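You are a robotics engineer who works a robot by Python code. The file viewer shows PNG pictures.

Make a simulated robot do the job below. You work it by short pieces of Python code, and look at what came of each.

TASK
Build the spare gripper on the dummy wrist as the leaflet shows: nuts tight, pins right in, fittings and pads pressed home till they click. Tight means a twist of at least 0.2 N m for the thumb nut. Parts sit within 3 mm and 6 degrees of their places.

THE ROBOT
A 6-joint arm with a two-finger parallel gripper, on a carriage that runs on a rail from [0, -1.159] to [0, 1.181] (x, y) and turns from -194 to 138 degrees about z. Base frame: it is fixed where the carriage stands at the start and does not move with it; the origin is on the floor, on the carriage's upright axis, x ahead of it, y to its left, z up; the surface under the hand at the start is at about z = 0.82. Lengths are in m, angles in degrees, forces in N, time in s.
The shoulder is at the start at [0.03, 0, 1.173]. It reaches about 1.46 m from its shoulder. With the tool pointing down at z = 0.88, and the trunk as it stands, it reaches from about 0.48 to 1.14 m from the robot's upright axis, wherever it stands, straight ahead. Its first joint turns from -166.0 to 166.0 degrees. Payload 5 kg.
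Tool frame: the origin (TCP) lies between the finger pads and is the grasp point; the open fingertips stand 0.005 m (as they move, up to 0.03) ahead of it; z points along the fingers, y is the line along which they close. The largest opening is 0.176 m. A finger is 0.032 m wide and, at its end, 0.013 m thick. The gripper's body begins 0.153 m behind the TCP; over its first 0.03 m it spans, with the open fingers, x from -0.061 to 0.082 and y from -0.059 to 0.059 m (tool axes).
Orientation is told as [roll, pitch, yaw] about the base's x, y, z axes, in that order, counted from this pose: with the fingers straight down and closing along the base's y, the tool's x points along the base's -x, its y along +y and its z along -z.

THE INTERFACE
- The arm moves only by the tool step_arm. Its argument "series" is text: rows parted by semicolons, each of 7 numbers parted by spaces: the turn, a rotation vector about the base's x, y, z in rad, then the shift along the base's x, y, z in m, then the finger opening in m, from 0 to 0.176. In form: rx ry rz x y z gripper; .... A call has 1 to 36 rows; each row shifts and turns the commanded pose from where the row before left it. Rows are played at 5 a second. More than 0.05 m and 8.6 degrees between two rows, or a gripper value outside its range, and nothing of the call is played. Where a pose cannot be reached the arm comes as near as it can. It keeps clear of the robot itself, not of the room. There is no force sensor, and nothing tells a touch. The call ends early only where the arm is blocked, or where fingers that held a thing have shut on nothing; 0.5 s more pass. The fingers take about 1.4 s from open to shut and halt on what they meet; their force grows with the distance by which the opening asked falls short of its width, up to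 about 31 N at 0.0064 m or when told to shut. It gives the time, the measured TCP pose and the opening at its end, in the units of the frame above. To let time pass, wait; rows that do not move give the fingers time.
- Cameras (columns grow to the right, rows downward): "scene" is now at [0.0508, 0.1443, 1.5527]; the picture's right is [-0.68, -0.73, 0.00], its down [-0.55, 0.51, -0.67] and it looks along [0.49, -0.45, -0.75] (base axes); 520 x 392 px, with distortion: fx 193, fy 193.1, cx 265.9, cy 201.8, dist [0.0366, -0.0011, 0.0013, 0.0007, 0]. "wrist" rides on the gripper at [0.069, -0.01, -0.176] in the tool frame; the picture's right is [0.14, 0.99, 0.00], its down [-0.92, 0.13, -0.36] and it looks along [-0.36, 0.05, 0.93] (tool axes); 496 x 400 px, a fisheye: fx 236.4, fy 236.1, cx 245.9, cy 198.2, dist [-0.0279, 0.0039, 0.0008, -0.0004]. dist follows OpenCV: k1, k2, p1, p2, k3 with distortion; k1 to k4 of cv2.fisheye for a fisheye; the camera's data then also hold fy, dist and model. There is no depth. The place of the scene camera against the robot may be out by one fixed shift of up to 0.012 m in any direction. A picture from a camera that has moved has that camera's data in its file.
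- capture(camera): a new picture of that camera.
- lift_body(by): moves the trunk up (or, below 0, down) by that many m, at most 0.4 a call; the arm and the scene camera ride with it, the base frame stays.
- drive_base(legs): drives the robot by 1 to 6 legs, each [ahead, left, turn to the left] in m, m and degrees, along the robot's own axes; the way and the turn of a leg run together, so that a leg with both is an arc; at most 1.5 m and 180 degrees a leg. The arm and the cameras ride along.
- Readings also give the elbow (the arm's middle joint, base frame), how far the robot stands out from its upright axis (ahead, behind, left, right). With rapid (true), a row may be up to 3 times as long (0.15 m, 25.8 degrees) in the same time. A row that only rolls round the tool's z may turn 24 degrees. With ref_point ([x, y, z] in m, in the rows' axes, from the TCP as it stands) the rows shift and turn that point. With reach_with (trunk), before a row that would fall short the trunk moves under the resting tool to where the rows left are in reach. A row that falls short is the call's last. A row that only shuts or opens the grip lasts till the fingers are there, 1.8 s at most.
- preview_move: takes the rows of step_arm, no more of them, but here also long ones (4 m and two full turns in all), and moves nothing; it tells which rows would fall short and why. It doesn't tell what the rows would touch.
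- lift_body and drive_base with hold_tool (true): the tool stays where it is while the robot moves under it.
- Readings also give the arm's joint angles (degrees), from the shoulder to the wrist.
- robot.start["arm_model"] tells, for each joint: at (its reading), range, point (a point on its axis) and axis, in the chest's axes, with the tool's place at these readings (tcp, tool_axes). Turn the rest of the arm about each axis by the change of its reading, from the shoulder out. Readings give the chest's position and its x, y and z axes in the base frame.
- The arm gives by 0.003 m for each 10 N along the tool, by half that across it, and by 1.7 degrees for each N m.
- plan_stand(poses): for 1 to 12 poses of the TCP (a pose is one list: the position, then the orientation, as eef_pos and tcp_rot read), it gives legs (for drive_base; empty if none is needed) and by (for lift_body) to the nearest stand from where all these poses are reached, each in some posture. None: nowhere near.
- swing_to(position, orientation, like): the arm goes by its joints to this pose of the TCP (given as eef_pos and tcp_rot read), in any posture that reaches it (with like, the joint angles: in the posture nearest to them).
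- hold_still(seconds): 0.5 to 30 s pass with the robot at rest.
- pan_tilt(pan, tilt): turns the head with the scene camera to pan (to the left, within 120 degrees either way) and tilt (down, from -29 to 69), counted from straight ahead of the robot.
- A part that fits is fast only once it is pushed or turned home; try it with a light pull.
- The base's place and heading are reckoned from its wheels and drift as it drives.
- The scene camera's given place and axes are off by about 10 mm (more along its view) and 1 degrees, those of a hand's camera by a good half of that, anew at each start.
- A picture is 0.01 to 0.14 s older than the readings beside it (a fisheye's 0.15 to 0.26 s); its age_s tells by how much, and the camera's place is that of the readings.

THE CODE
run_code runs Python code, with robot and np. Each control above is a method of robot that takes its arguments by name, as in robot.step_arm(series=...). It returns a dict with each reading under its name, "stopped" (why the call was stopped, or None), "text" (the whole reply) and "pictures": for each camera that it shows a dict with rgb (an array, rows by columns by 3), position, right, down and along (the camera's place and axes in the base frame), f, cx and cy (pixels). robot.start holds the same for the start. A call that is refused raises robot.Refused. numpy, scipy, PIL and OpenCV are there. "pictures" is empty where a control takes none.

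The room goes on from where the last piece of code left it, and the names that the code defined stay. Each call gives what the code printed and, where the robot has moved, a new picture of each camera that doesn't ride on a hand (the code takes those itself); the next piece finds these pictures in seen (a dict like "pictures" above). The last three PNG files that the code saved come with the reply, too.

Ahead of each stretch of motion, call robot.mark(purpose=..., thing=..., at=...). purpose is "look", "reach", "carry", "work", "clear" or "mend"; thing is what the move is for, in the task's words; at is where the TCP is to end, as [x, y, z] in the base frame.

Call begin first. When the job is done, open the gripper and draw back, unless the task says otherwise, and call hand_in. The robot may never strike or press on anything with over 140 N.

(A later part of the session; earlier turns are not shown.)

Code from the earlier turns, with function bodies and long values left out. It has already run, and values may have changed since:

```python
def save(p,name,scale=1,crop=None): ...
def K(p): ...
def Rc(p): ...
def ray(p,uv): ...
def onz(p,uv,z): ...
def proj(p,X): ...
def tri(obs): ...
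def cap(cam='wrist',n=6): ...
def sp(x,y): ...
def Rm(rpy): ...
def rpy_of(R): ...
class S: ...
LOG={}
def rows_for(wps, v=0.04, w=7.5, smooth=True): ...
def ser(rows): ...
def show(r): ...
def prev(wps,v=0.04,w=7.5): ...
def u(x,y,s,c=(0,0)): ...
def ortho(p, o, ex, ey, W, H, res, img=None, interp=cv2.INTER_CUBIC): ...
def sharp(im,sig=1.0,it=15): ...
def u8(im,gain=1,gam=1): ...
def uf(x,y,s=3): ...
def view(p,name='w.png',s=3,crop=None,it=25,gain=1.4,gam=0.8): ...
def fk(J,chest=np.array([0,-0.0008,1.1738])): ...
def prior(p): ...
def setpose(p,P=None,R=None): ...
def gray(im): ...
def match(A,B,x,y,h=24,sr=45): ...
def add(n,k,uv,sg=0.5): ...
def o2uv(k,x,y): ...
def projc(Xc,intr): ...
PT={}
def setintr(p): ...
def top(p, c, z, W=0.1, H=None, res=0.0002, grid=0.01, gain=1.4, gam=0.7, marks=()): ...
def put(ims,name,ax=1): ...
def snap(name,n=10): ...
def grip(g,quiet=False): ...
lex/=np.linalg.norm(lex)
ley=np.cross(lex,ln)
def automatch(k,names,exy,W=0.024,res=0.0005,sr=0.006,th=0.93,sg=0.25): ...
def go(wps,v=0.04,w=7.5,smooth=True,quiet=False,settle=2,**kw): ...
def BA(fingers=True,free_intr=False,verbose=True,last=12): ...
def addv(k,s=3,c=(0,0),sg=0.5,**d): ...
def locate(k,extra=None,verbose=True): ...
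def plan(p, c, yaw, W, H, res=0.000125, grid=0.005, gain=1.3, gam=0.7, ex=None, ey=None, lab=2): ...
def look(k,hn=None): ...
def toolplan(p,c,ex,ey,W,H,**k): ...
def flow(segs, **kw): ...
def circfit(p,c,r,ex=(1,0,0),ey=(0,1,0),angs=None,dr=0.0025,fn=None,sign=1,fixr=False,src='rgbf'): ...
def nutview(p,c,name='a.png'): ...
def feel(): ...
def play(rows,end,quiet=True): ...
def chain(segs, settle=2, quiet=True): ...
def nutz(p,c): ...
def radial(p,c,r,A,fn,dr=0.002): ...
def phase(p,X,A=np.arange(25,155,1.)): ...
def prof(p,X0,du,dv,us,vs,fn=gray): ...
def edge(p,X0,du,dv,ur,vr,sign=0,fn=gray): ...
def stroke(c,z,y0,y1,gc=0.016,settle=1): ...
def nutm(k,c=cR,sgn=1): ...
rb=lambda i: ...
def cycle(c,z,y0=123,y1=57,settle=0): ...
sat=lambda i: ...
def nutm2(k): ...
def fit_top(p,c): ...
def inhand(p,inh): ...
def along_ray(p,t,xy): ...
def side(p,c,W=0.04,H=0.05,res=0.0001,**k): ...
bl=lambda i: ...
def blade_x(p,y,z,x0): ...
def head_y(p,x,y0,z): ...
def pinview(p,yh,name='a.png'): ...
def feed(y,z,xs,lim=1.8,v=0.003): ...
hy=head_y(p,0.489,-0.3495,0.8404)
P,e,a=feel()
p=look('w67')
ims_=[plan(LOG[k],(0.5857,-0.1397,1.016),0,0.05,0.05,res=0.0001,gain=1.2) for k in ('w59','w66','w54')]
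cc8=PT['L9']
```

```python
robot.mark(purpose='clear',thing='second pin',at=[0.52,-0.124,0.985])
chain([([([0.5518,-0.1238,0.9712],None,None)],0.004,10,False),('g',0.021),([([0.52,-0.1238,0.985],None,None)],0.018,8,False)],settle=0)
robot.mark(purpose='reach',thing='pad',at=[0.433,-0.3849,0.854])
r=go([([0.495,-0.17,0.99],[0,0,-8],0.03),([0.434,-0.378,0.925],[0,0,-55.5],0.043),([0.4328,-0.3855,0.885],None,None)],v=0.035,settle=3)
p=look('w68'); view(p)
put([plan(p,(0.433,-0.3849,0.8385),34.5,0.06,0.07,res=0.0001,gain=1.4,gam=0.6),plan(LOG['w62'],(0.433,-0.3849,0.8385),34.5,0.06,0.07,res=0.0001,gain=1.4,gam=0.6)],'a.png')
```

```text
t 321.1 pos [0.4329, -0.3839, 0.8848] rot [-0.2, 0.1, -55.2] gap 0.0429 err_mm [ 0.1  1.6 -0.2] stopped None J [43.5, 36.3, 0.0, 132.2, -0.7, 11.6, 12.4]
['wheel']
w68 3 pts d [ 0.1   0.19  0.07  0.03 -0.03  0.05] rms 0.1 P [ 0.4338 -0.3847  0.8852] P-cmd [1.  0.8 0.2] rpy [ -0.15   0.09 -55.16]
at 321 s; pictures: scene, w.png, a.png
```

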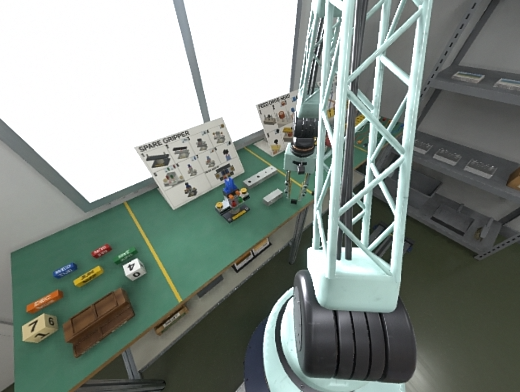

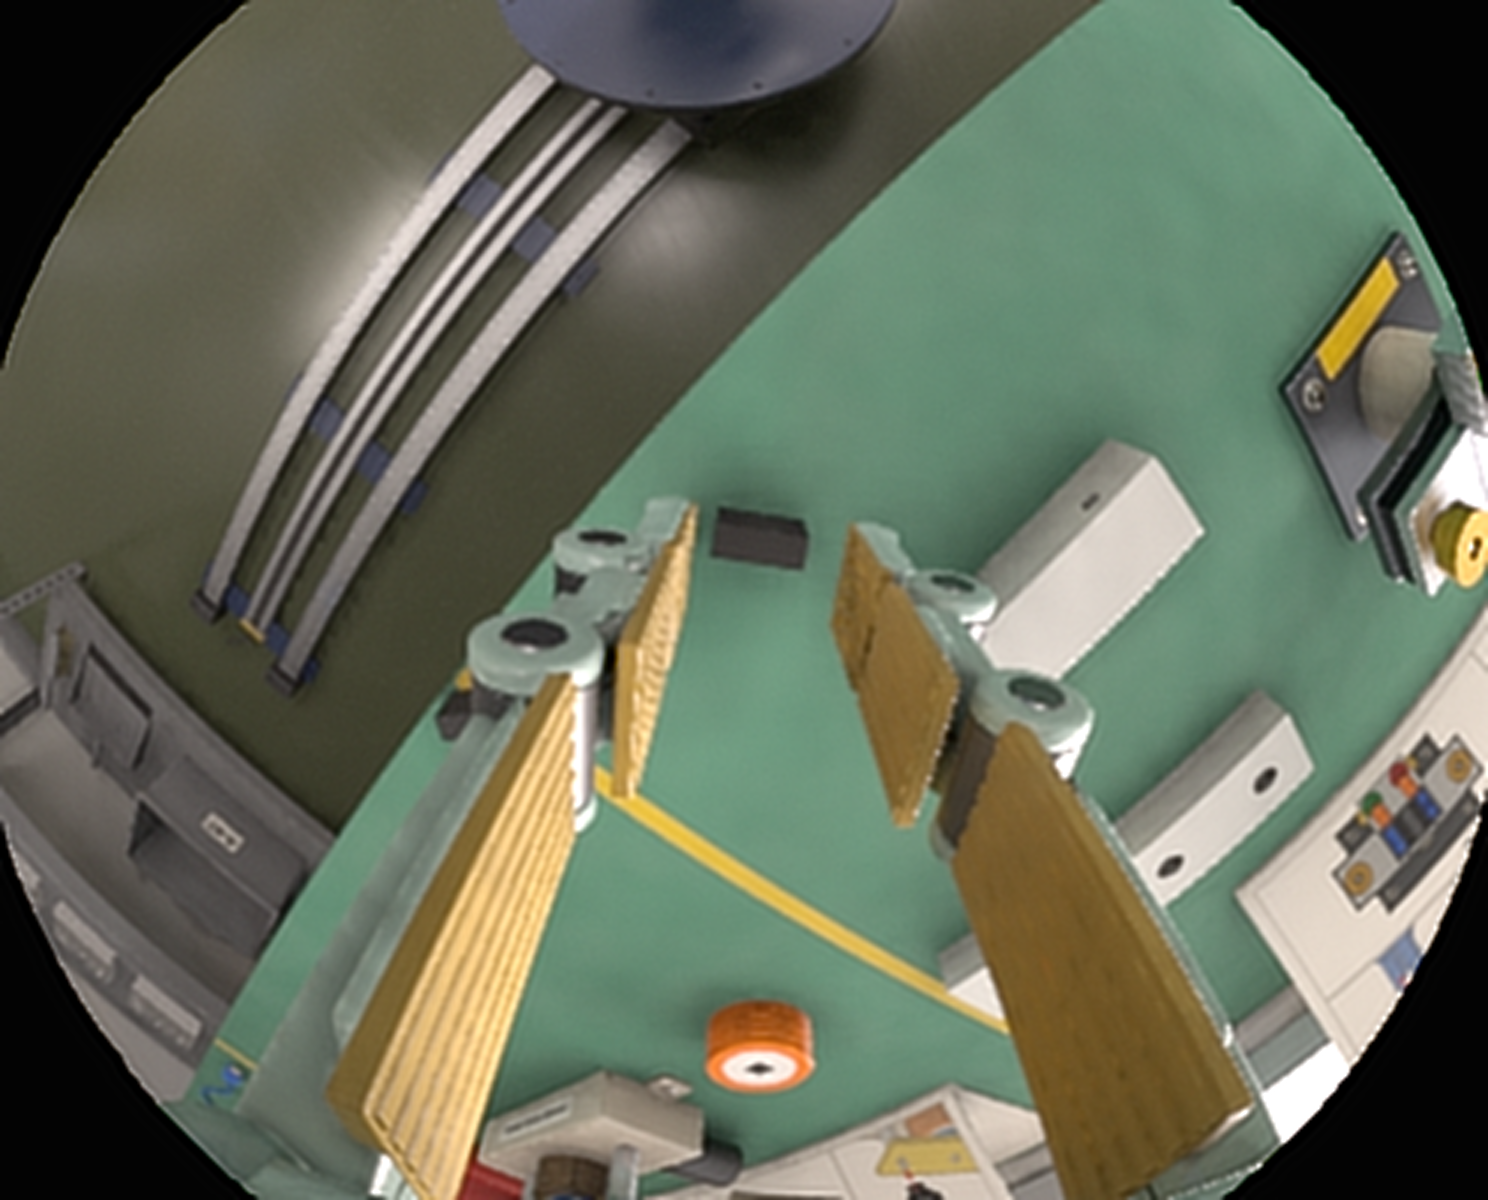

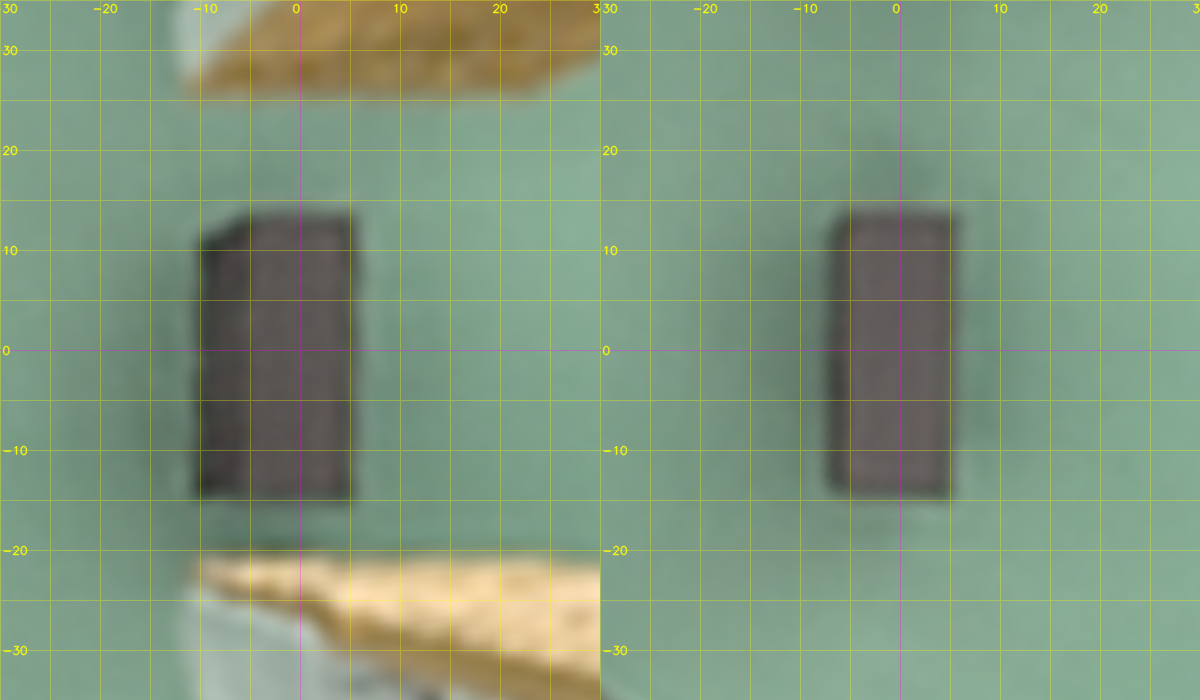

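```python
import inspect
print(S.pos,S.g)
p=look('w69'); print(p['P'])
view(p,s=2)
```

```text
[ 0.4328 -0.3855  0.885 ] 0.043
['wheel']
w69 3 pts d [ 0.1   0.2   0.07  0.03 -0.03  0.05] rms 0.1 P [ 0.4338 -0.3847  0.8852] P-cmd [1.  0.8 0.2] rpy [ -0.15   0.09 -55.16]
[ 0.4338 -0.3847  0.8852]
at 321 s; pictures: w.png
```

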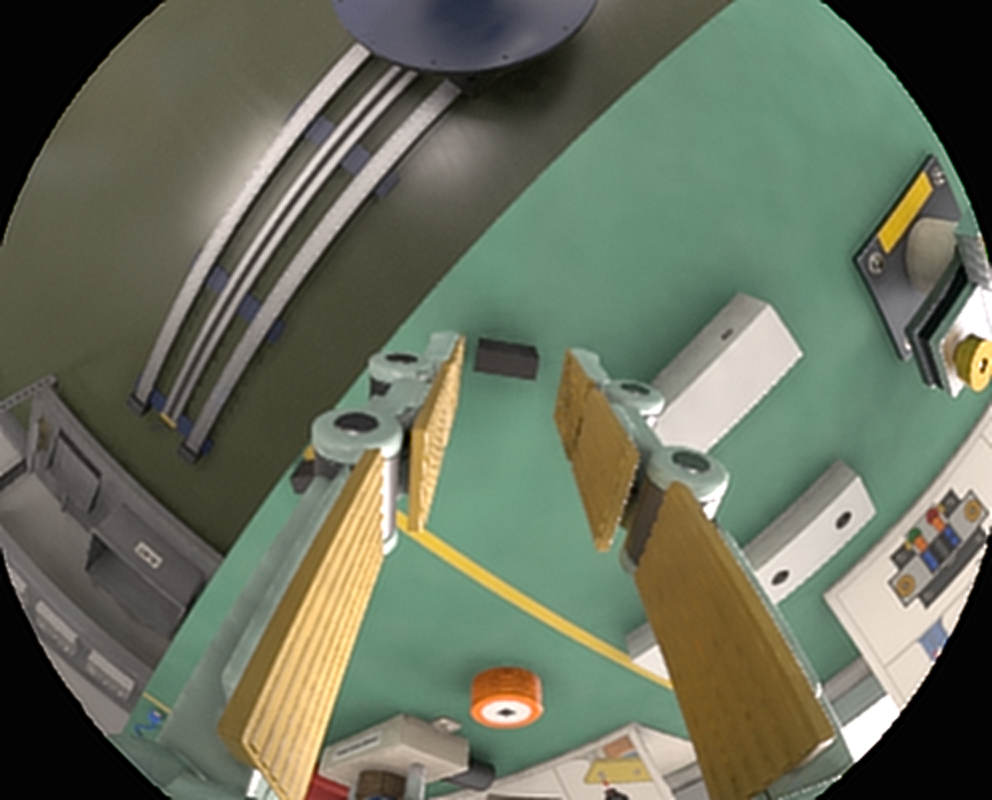

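```python
a=plan(p,[0.4325,-0.3854,0.8385],-55.5,0.08,0.06,res=0.000125,gain=2.0,gam=0.6)
robot.mark(purpose='reach',thing='pad',at=[0.4316,-0.3862,0.8535])
r=go([([0.4316,-0.3862,0.8535],None,None)],v=0.012,settle=3)
p=look('w70')
b=plan(p,[0.4325,-0.3854,0.8385],-55.5,0.08,0.06,res=0.000125,gain=2.0,gam=0.6)
put([a,b],'a.png',1)
view(p,s=2)
```

```text
t 322.6 pos [0.4317, -0.3853, 0.8542] rot [-0.2, 0.1, -55.2] gap 0.0429 err_mm [0.1 0.9 0.7] stopped None J [43.6, 39.4, 0.0, 132.6, -1.2, 8.2, 12.8]
['wheel']
w70 1 pts d [ 0.02  0.18 -0.23  0.03  0.02  0.05] rms 0.21 P [ 0.4321 -0.3851  0.8544] P-cmd [0.5 1.1 0.9] rpy [ -0.23   0.14 -55.17]
at 323 s; pictures: scene, a.png, w.png
```

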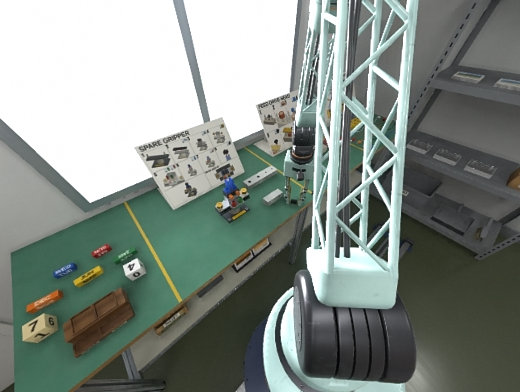

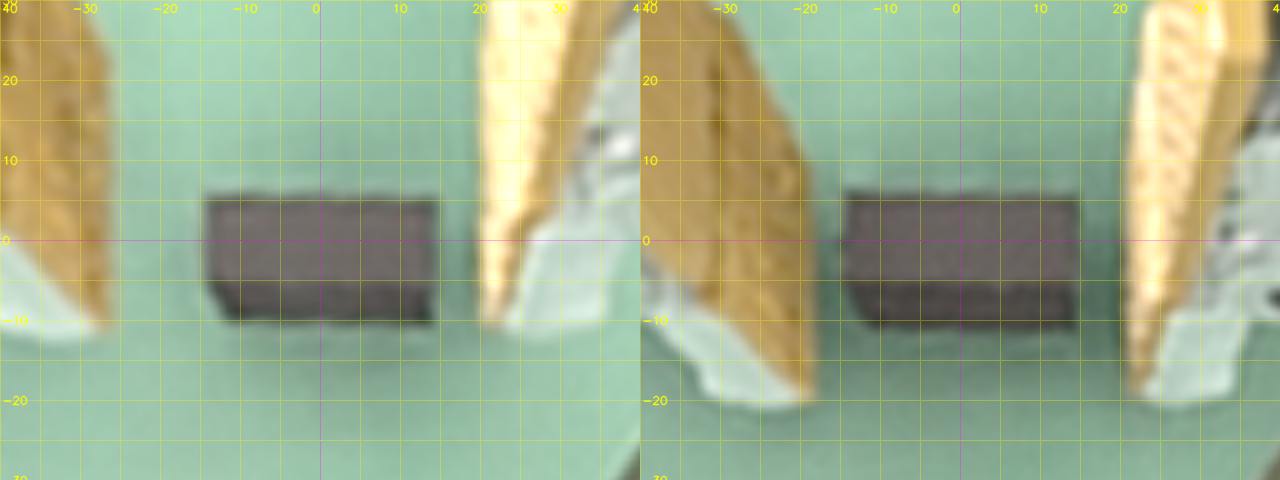

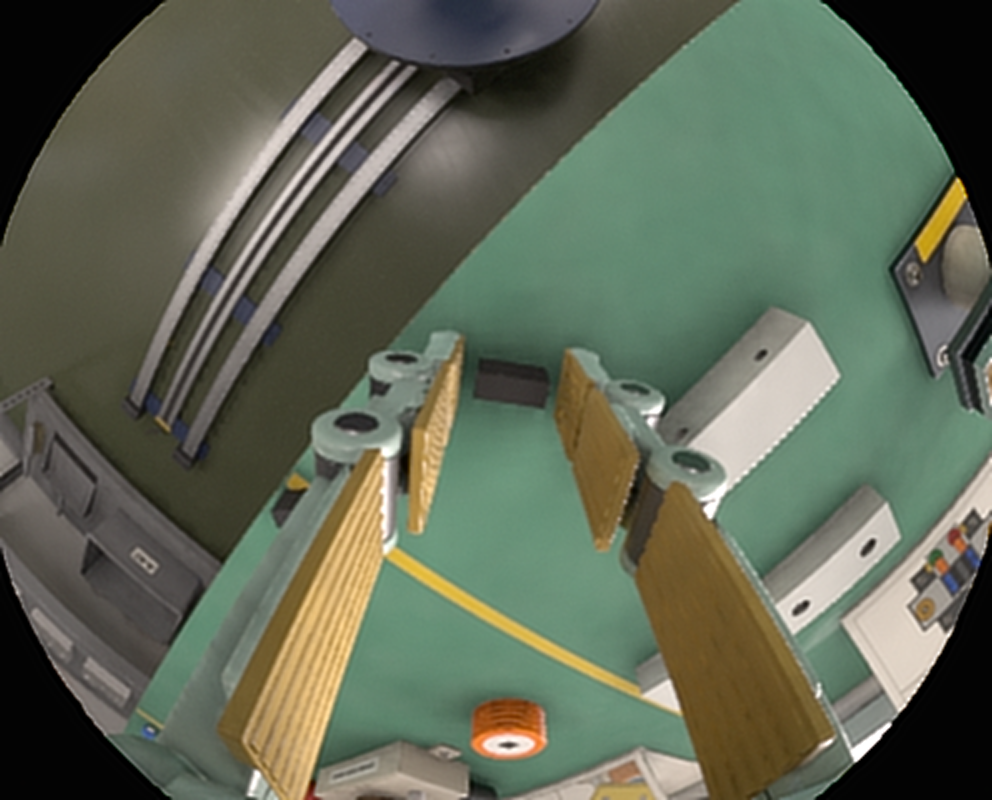

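```python
r=chain([('g',0.018)],settle=1,quiet=False)
p=look('w71')
b=plan(p,[p['P'][0],p['P'][1],0.8385],-55.2,0.06,0.045,res=0.0000625,gain=2.0,gam=0.6)
put([b],'a.png',1)
print(S.last['finger_gap'])
prev([([0.44,-0.375,0.95],[0,0,-60],None),([0.56,-0.19,1.075],[0,0,-88],None),([0.5852,-0.1506,1.065],[0,0,-90],None)])
```

```text
t 323.6 pos [0.4317, -0.3854, 0.8541] rot [-0.2, 0.1, -55.6] gap 0.0294 err_mm [0.1 0.8 0.6] stopped None J [43.6, 39.4, 0.0, 132.6, -1.2, 8.2, 13.3]
['wheel']
w71 1 pts d [-0.12  0.01 -0.19  0.02  0.02 -0.03] rms 0.17 P [ 0.4324 -0.3849  0.8543] P-cmd [0.8 1.3 0.8] rpy [ -0.2    0.14 -55.71]
0.0294
every row is in reach
at 324 s; pictures: scene, a.png
```

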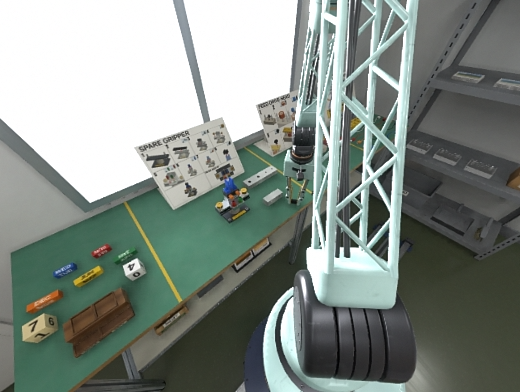

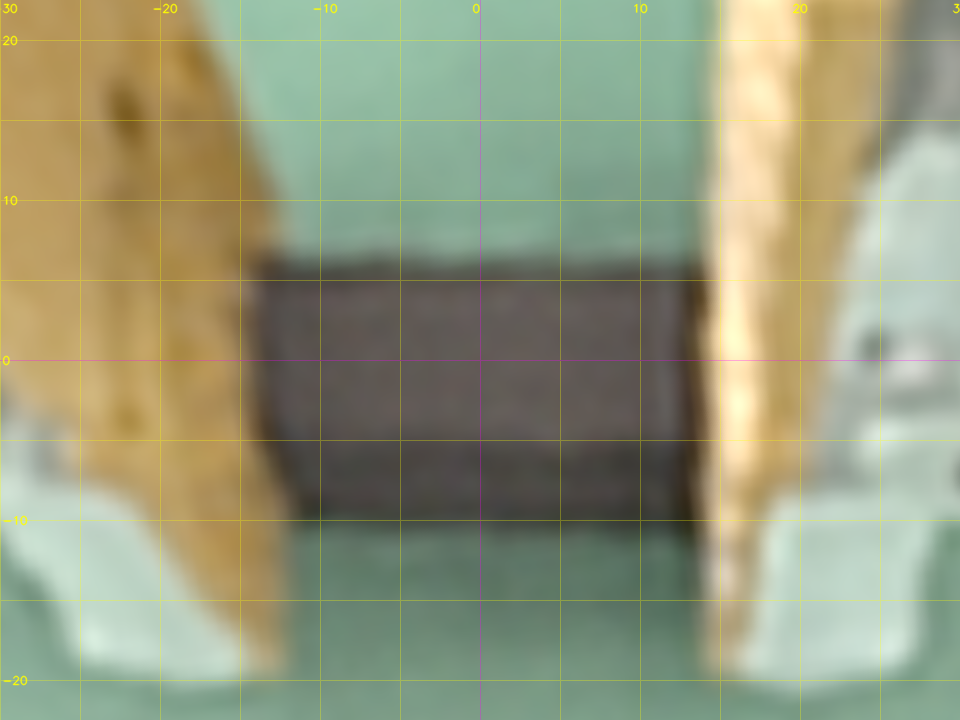

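```python
robot.mark(purpose='carry',thing='pad',at=[0.5852,-0.150,1.035])
r=go([([0.437,-0.379,0.93],[0,0,-58],None),([0.535,-0.225,1.075],[0,0,-84],None),([0.5852,-0.150,1.075],[0,0,-90],None)],v=0.035,settle=3)
p=look('w72')
b=plan(p,[0.586,-0.1397,1.016],-90,0.06,0.05,res=0.0000625,gain=1.6,gam=0.7)
put([b],'a.png',1)
view(p,s=2)
```

```text
t 326.9 pos [0.5871, -0.1501, 1.0758] rot [0.1, 0.0, -90.0] gap 0.0294 err_mm [ 1.9 -0.1  0.8] stopped None J [15.1, 20.3, 0.0, 124.5, 0.0, 35.1, 74.9]
['s3', 'hole1', 'hole2', 'wheel']
w72 36 pts d [-0.11  0.01  0.18 -0.19 -0.02  0.06] rms 0.15 P [ 0.5869 -0.1507  1.0759] P-cmd [ 1.7 -0.7  0.9] rpy [  0.1   -0.21 -89.96]
at 327 s; pictures: scene, a.png, w.png
```

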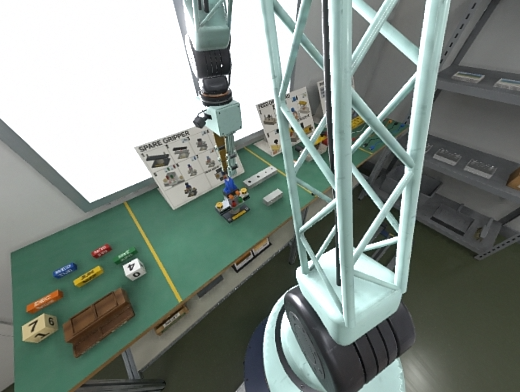

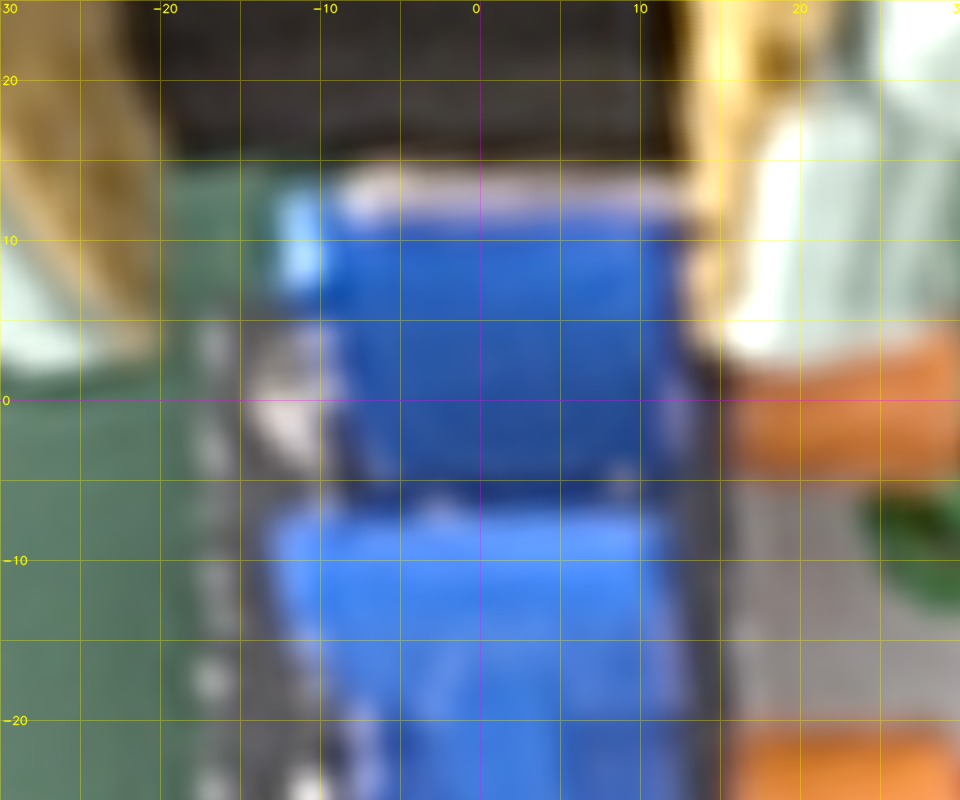

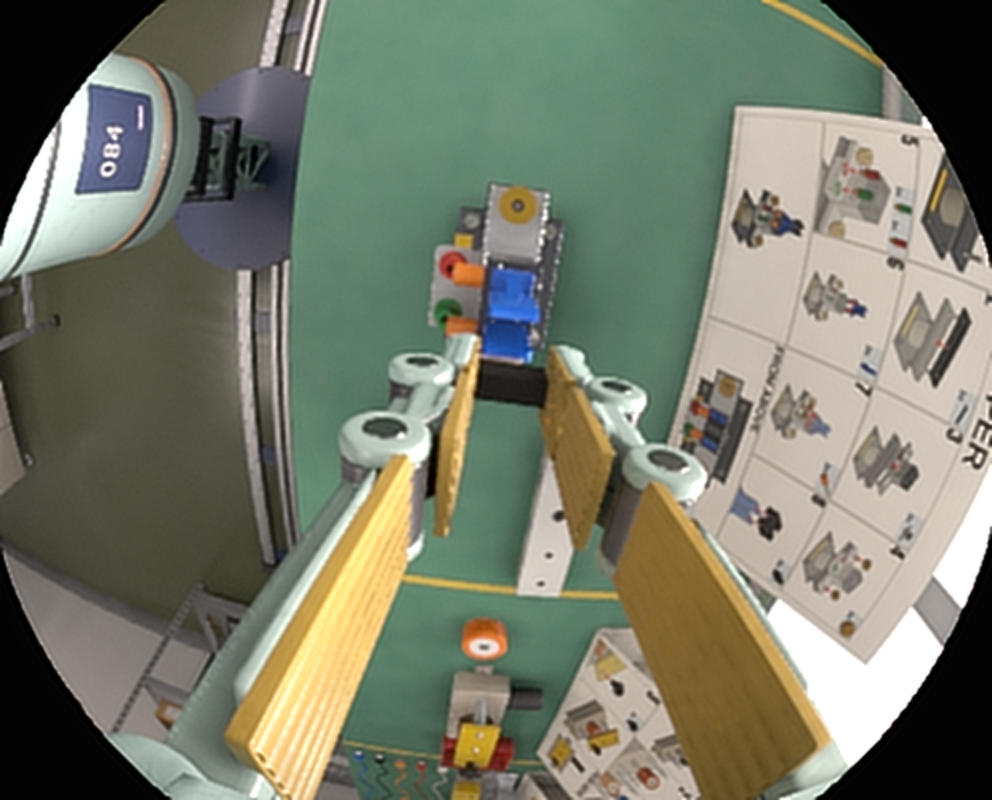

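```python
P=p['P']
a=plan(p,[0.586,-0.1397,1.016],-90,0.05,0.05,res=0.0001,gain=1.2,gam=0.9)
b=plan(p,[P[0],P[1],P[2]-0.0348],-90,0.05,0.05,res=0.0001,gain=2.5,gam=0.6)
c=plan(p,[P[0],P[1],P[2]-0.0158],-90,0.05,0.05,res=0.0001,gain=2.5,gam=0.6)
put([a,b,c],'a.png',1)
view(p,name='w.png',s=10,crop=(215,115,295,215))
view(p,name='w2.png',s=8,crop=(335,165,435,285))
```

```text
at 327 s; pictures: a.png, w.png, w2.png
```

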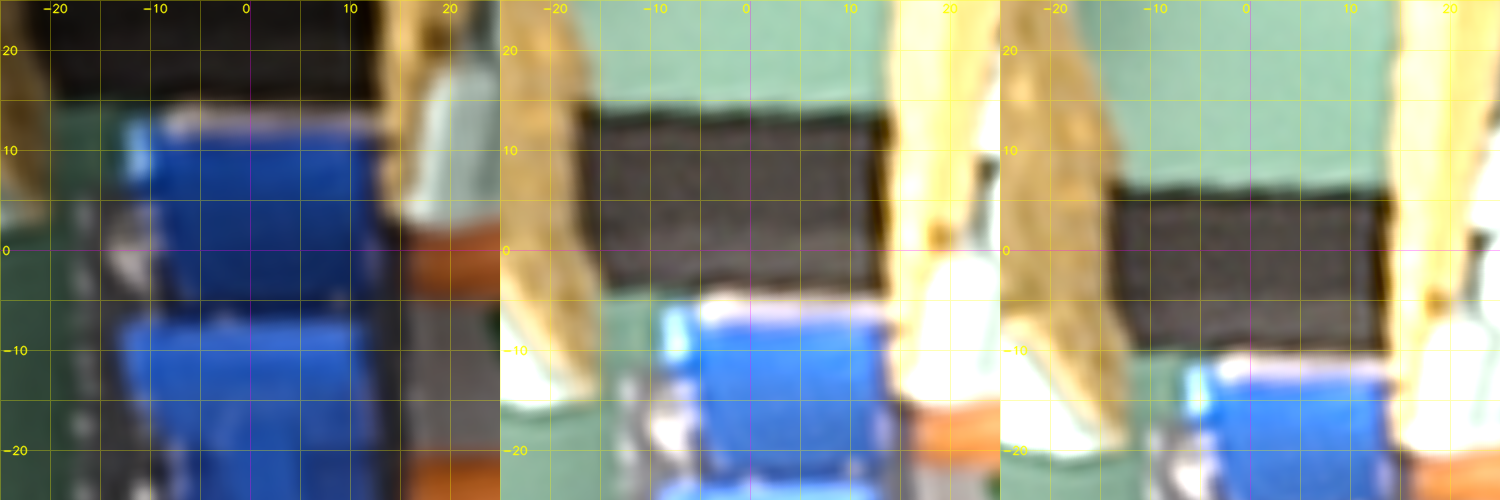

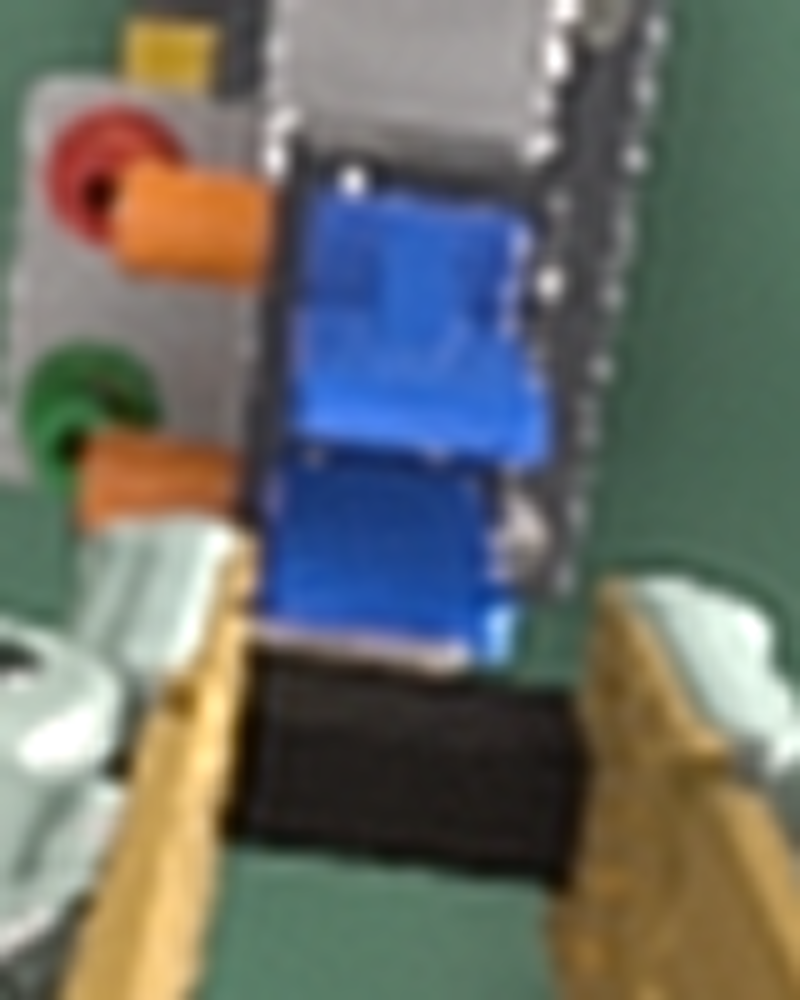

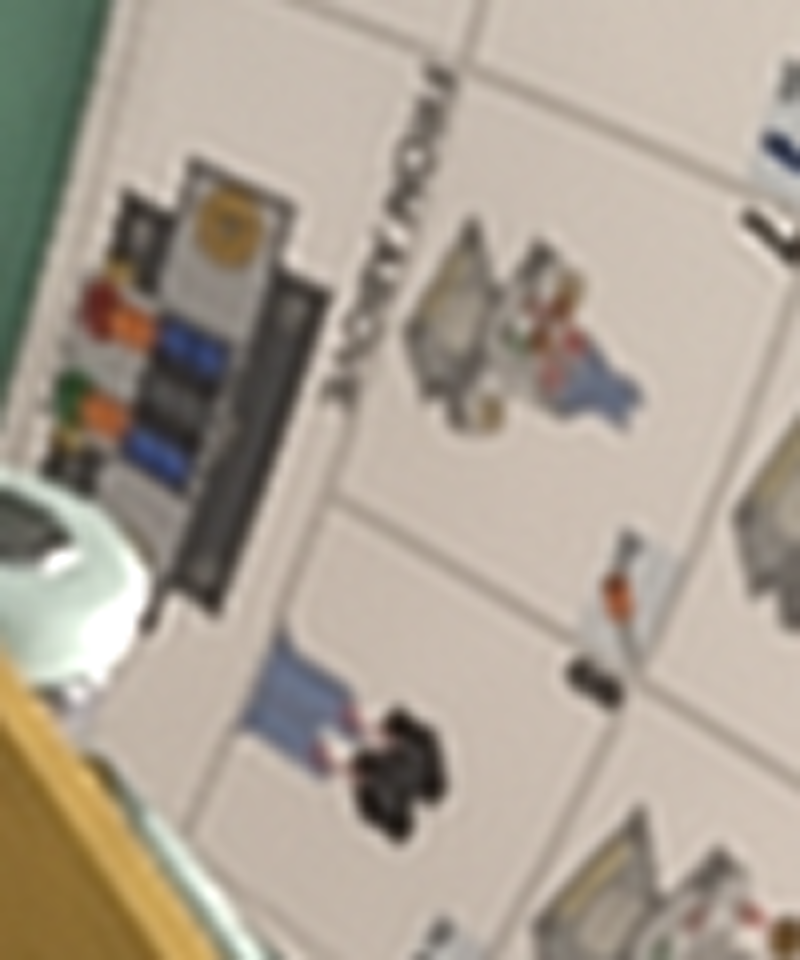

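```python
r=go([([0.5846,-0.1482,1.055],None,None)],v=0.01,settle=3)
p=look('w73');P=p['P']
a=plan(p,[0.586,-0.1397,1.016],-90,0.05,0.05,res=0.0001,gain=1.6,gam=0.7)
b=plan(p,[P[0],P[1],P[2]-0.0348],-90,0.05,0.05,res=0.0001,gain=2.5,gam=0.6)
put([a,b],'a.png',1)
view(p,name='w.png',s=10,crop=(215,125,295,215))
```

```text
t 328.4 pos [0.5849, -0.1471, 1.0564] rot [0.1, 0.0, -90.0] gap 0.0294 err_mm [0.3 1.1 1.4] stopped None J [14.8, 21.7, 0.0, 125.6, -0.1, 32.6, 75.3]
['s3', 'hole1', 'hole2', 'wheel']
w73 34 pts d [ 0.43 -0.19 -0.68 -0.08  0.01  0.03] rms 0.14 P [ 0.5861 -0.1476  1.0555] P-cmd [1.5 0.6 0.5] rpy [  0.08  -0.17 -90.01]
at 328 s; pictures: scene, a.png, w.png
```

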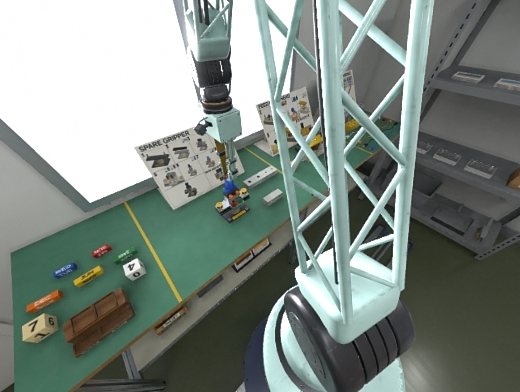

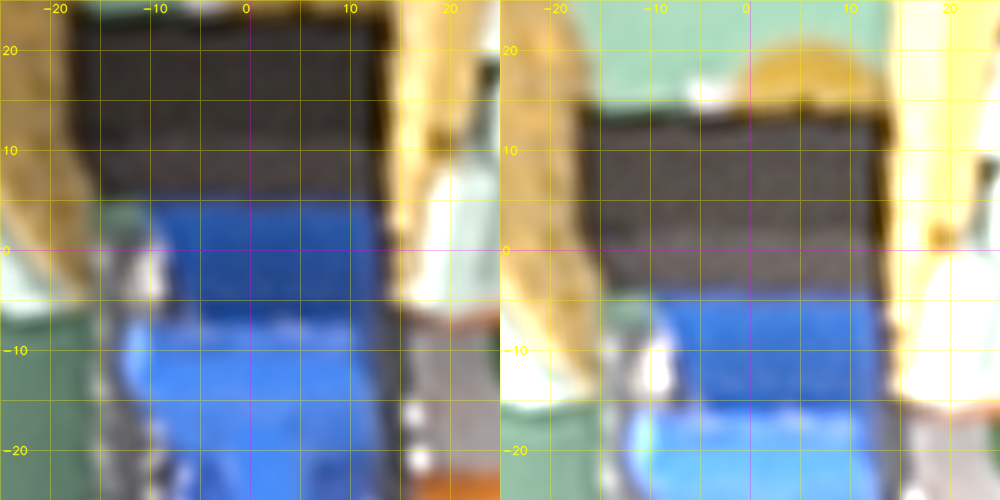

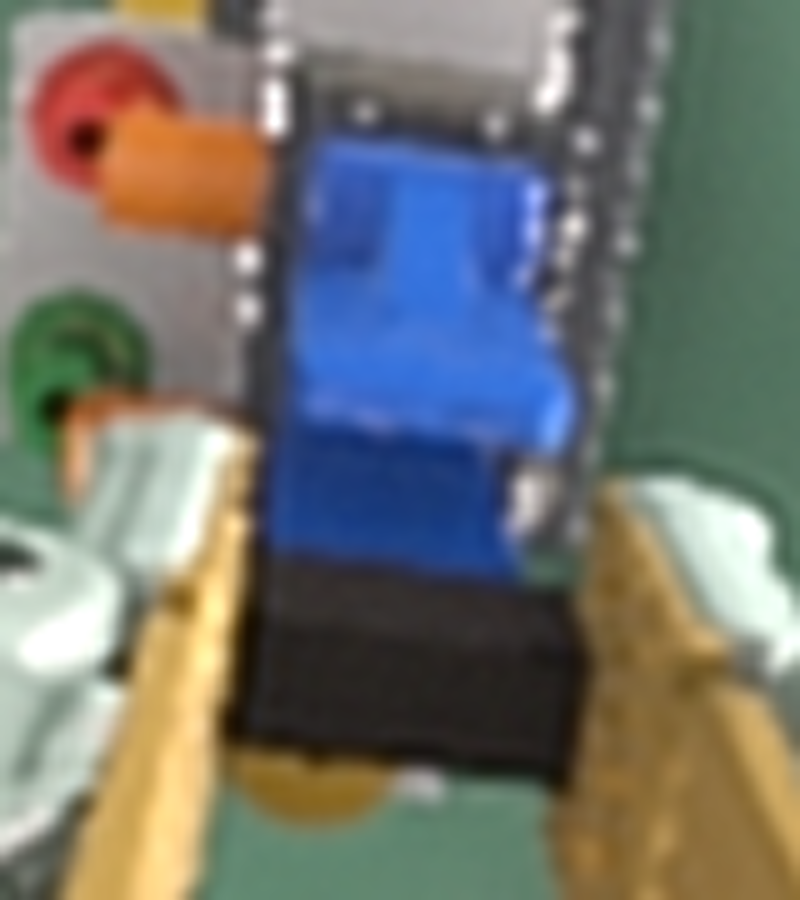

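```python
r=go([([0.5846,-0.1492,1.052],None,None),([0.5846,-0.1492,1.043],None,None)],v=0.004,smooth=False,settle=2)
feel()
p=look('w74');P=p['P']
a=plan(p,[0.586,-0.1397,1.016],-90,0.05,0.05,res=0.0001,gain=1.6,gam=0.7)
b=plan(p,[P[0],P[1],P[2]-0.0348],-90,0.05,0.05,res=0.0001,gain=2.5,gam=0.6)
put([a,b],'a.png',1)
```

```text
t 329.7 pos [0.5855, -0.1501, 1.0436] rot [0.1, 0.0, -90.0] gap 0.0294 err_mm [ 0.9 -0.9  0.6] stopped None J [15.0, 22.7, 0.0, 126.1, -0.1, 31.1, 75.1]
  P [ 0.5858 -0.1499  1.0439] err [ 1.2 -0.7  0.9] rot err [-0.1  -0.09 -0.04] gap 0.0294
['s3', 'hole1', 'hole2', 'wheel']
w74 33 pts d [ 0.34  0.44 -0.85 -0.01  0.05  0.07] rms 0.15 P [ 0.5861 -0.1494  1.0431] P-cmd [ 1.5 -0.2  0.1] rpy [  0.04  -0.12 -89.97]
at 330 s; pictures: scene, a.png
```

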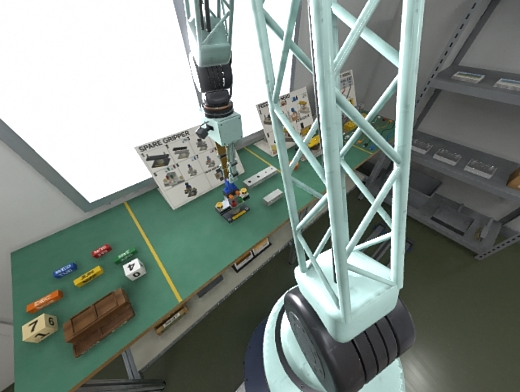

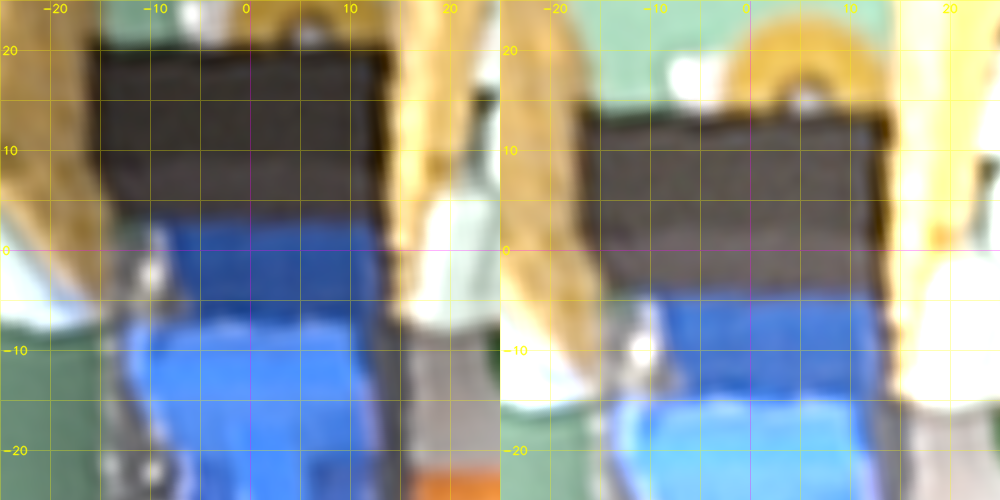

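```python
robot.mark(purpose='work',thing='pad',at=[0.5846,-0.149,1.033])
r=go([([0.5846,-0.149,1.030],None,None)],v=0.003,smooth=False,settle=2)
feel()
p=look('w75');P=p['P']
a=plan(p,[0.586,-0.1397,1.016],-90,0.05,0.05,res=0.0001,gain=1.6,gam=0.7)
b=plan(p,[P[0],P[1],P[2]-0.0348],-90,0.05,0.05,res=0.0001,gain=2.5,gam=0.6)
put([a,b],'a.png',1)
```

```text
t 331.2 pos [0.5846, -0.1479, 1.0333] rot [0.1, 0.1, -90.0] gap 0.0294 err_mm [0.  1.1 3.3] stopped None J [15.0, 23.5, 0.0, 126.5, 0.0, 29.9, 75.0]
  P [ 0.5853 -0.1488  1.0338] err [0.7 0.2 3.8] rot err [ 0.   -0.07 -0.01] gap 0.0294
['s3', 'hole1', 'hole2', 'wheel']
w75 32 pts d [ 0.48  0.28 -0.69 -0.03  0.02  0.02] rms 0.15 P [ 0.5858 -0.1485  1.0331] P-cmd [1.2 0.5 3.1] rpy [  0.06  -0.02 -89.98]
at 331 s; pictures: scene, a.png
```

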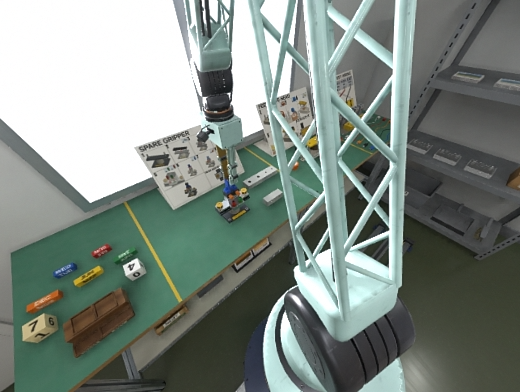

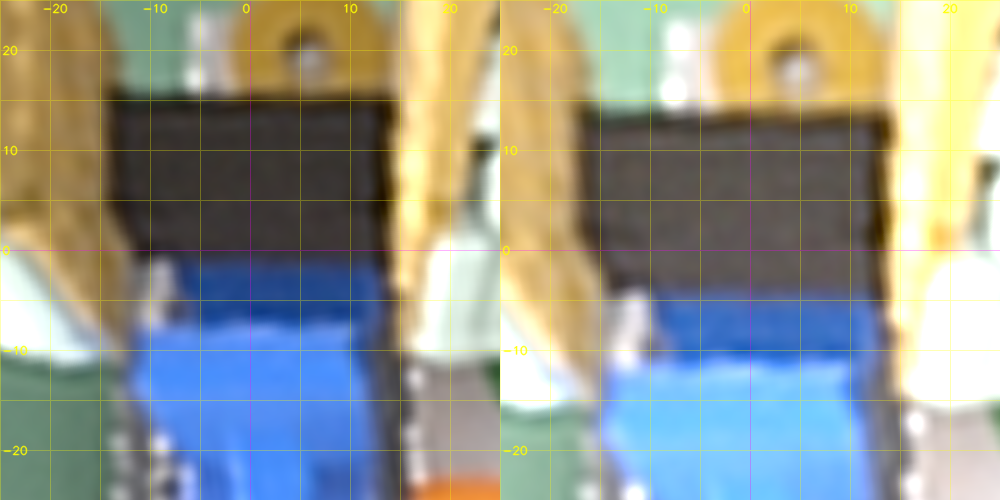

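```python
r=go([([0.5846,-0.149,1.0268],None,None)],v=0.002,smooth=False,settle=1)
feel()
p=look('w76');P=p['P']
a=plan(p,[0.586,-0.1397,1.016],-90,0.05,0.05,res=0.0001,gain=1.6,gam=0.7)
b=plan(p,[P[0],P[1],P[2]-0.0348],-90,0.05,0.05,res=0.0001,gain=2.5,gam=0.6)
put([a,b],'a.png',1)
```

```text
t 331.9 pos [0.5847, -0.1478, 1.0333] rot [0.1, 0.1, -90.0] gap 0.0294 err_mm [0.1 1.2 6.5] stopped None J [14.9, 23.5, 0.0, 126.5, 0.0, 30.0, 75.1]
  P [ 0.5853 -0.1484  1.0337] err [0.7 0.6 6.9] rot err [ 0.01 -0.03 -0.01] gap 0.0294
['s3', 'hole1', 'hole2', 'wheel']
w76 32 pts d [ 0.6  -0.08 -0.52 -0.08 -0.02  0.01] rms 0.14 P [ 0.5859 -0.1485  1.0332] P-cmd [1.3 0.5 6.4] rpy [  0.04  -0.07 -90.  ]
at 332 s; pictures: scene, a.png
```

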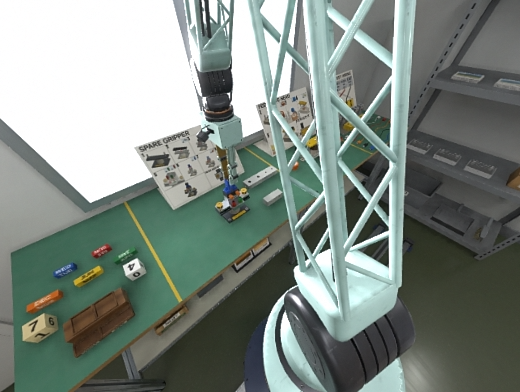

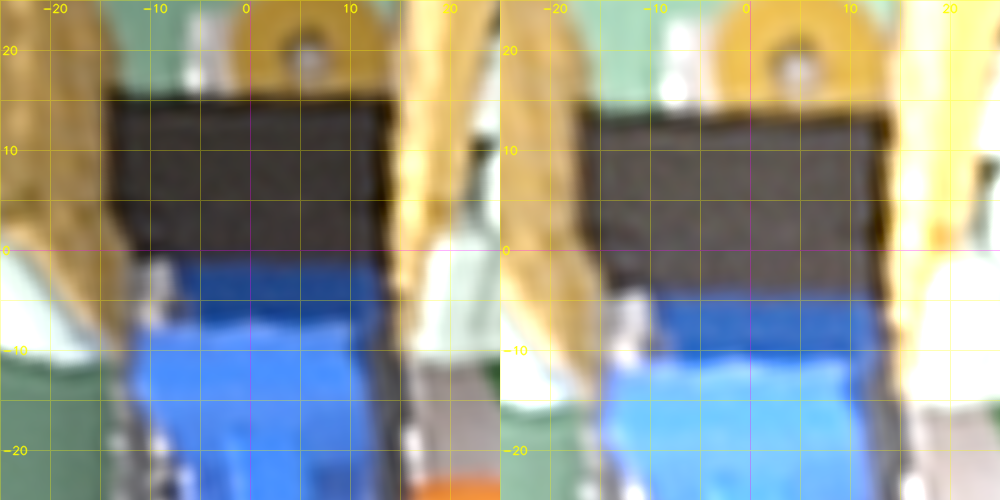

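```python
r=go([([0.5846,-0.149,1.0348],None,None)],v=0.004,smooth=False,settle=2)
feel()
p=look('w77');P=p['P']
a=plan(p,[0.586,-0.1397,1.016],-90,0.05,0.05,res=0.0001,gain=1.6,gam=0.7)
b=plan(p,[P[0],P[1],P[2]-0.0348],-90,0.05,0.05,res=0.0001,gain=2.5,gam=0.6)
put([a,b],'a.png',1)
```

```text
t 332.8 pos [0.5845, -0.1486, 1.0342] rot [0.1, 0.0, -90.0] gap 0.0294 err_mm [-0.1  0.4 -0.6] stopped None J [14.9, 23.4, 0.0, 126.5, -0.1, 30.0, 75.1]
  P [ 0.5851 -0.1488  1.0343] err [ 0.5  0.2 -0.5] rot err [-0.06 -0.08  0.02] gap 0.0294
['s3', 'hole1', 'hole2', 'wheel']
w77 32 pts d [ 0.54  0.25 -0.43 -0.03 -0.01 -0.01] rms 0.13 P [ 0.5857 -0.1485  1.0339] P-cmd [ 1.1  0.5 -0.9] rpy [  0.09  -0.09 -89.99]
at 333 s; pictures: scene, a.png
```

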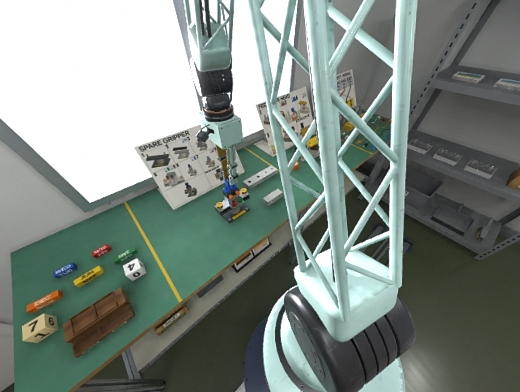

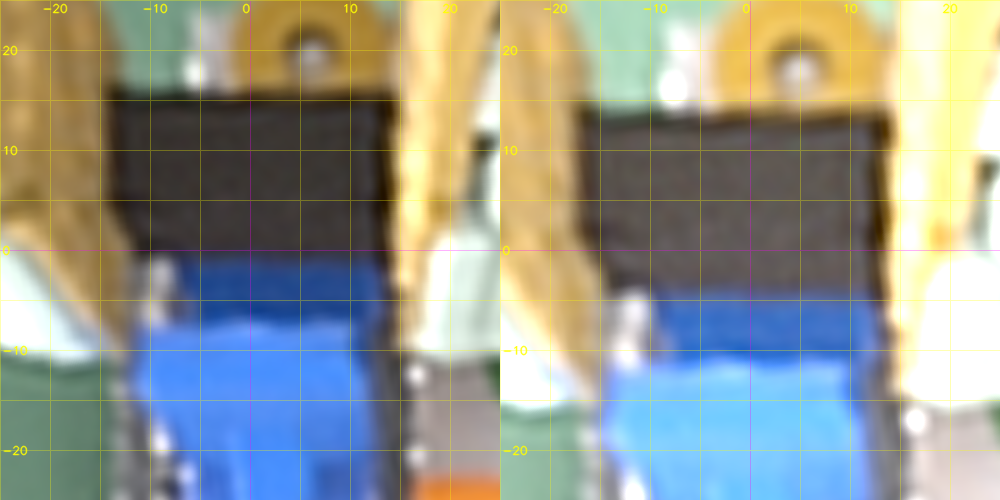

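```python
r=go([([0.5846,-0.149,1.0363],None,None)],v=0.004,smooth=False,settle=1)
feel()
p=look('w78');P=p['P']
a=plan(p,[0.586,-0.1397,1.016],-90,0.05,0.05,res=0.0001,gain=1.6,gam=0.7)
b=plan(p,[P[0],P[1],P[2]-0.0348],-90,0.05,0.05,res=0.0001,gain=2.5,gam=0.6)
put([a,b],'a.png',1)
```

```text
t 333.3 pos [0.5845, -0.1486, 1.0345] rot [0.1, 0.1, -90.0] gap 0.0294 err_mm [-0.1  0.4 -1.8] stopped None J [14.9, 23.4, 0.0, 126.5, 0.0, 30.1, 75.1]
  P [ 0.585  -0.1486  1.0345] err [ 0.4  0.4 -1.8] rot err [ 0.01 -0.04 -0.01] gap 0.0294
['s3', 'hole1', 'hole2', 'wheel']
w78 32 pts d [ 0.77  0.11 -0.37 -0.1  -0.03  0.01] rms 0.17 P [ 0.5858 -0.1485  1.0341] P-cmd [ 1.2  0.5 -2.2] rpy [  0.07  -0.09 -90.  ]
at 333 s; pictures: scene, a.png
```

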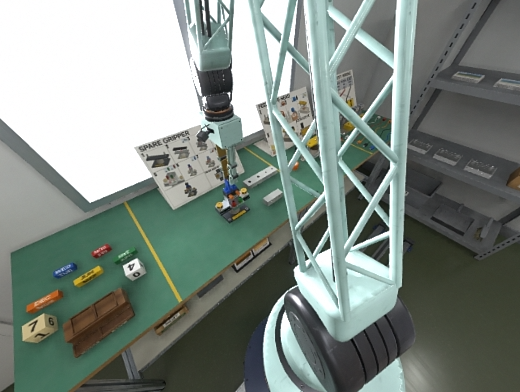

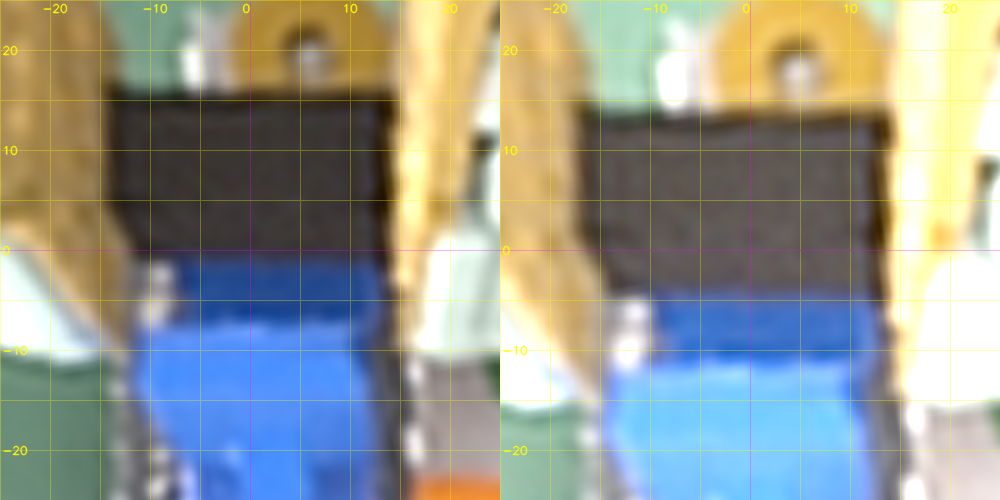

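```python
robot.mark(purpose='clear',thing='pad',at=[0.5846,-0.149,1.065])
r=chain([([([0.5846,-0.149,1.033],None,None)],0.004,7.5,False),('g',0.043),([([0.5846,-0.149,1.062],None,None)],0.02,7.5,False)],settle=0)
robot.mark(purpose='reach',thing='pad',at=[0.398,-0.503,0.8535])
wps=[([0.555,-0.21,1.065],[0,0,-82],None),([0.41,-0.485,0.95],[0,0,-42],None),([0.398,-0.5032,0.892],[0,0,-39],None)]
prev(wps)
r=go(wps,v=0.04,settle=3)
p=look('w79');P=p['P']
a=plan(p,[0.402,-0.505,0.8385],-39,0.08,0.06,res=0.0001,gain=2.0,gam=0.6)
put([a],'a.png',1)
view(p,s=2)
```

```text
every row is in reach
t 338.3 pos [0.3989, -0.5022, 0.8941] rot [0.0, 0.0, -38.6] gap 0.0429 err_mm [0.9 1.  2.1] stopped None J [53.8, 37.8, 0.0, 123.9, 0.0, 18.4, -15.0]
['wheel']
w79 3 pts d [-0.27 -0.1  -0.41 -0.01  0.07 -0.04] rms 0.15 P [ 0.3984 -0.5028  0.8938] P-cmd [0.4 0.4 1.8] rpy [ -0.05   0.09 -38.76]
at 338 s; pictures: scene, a.png, w.png
```

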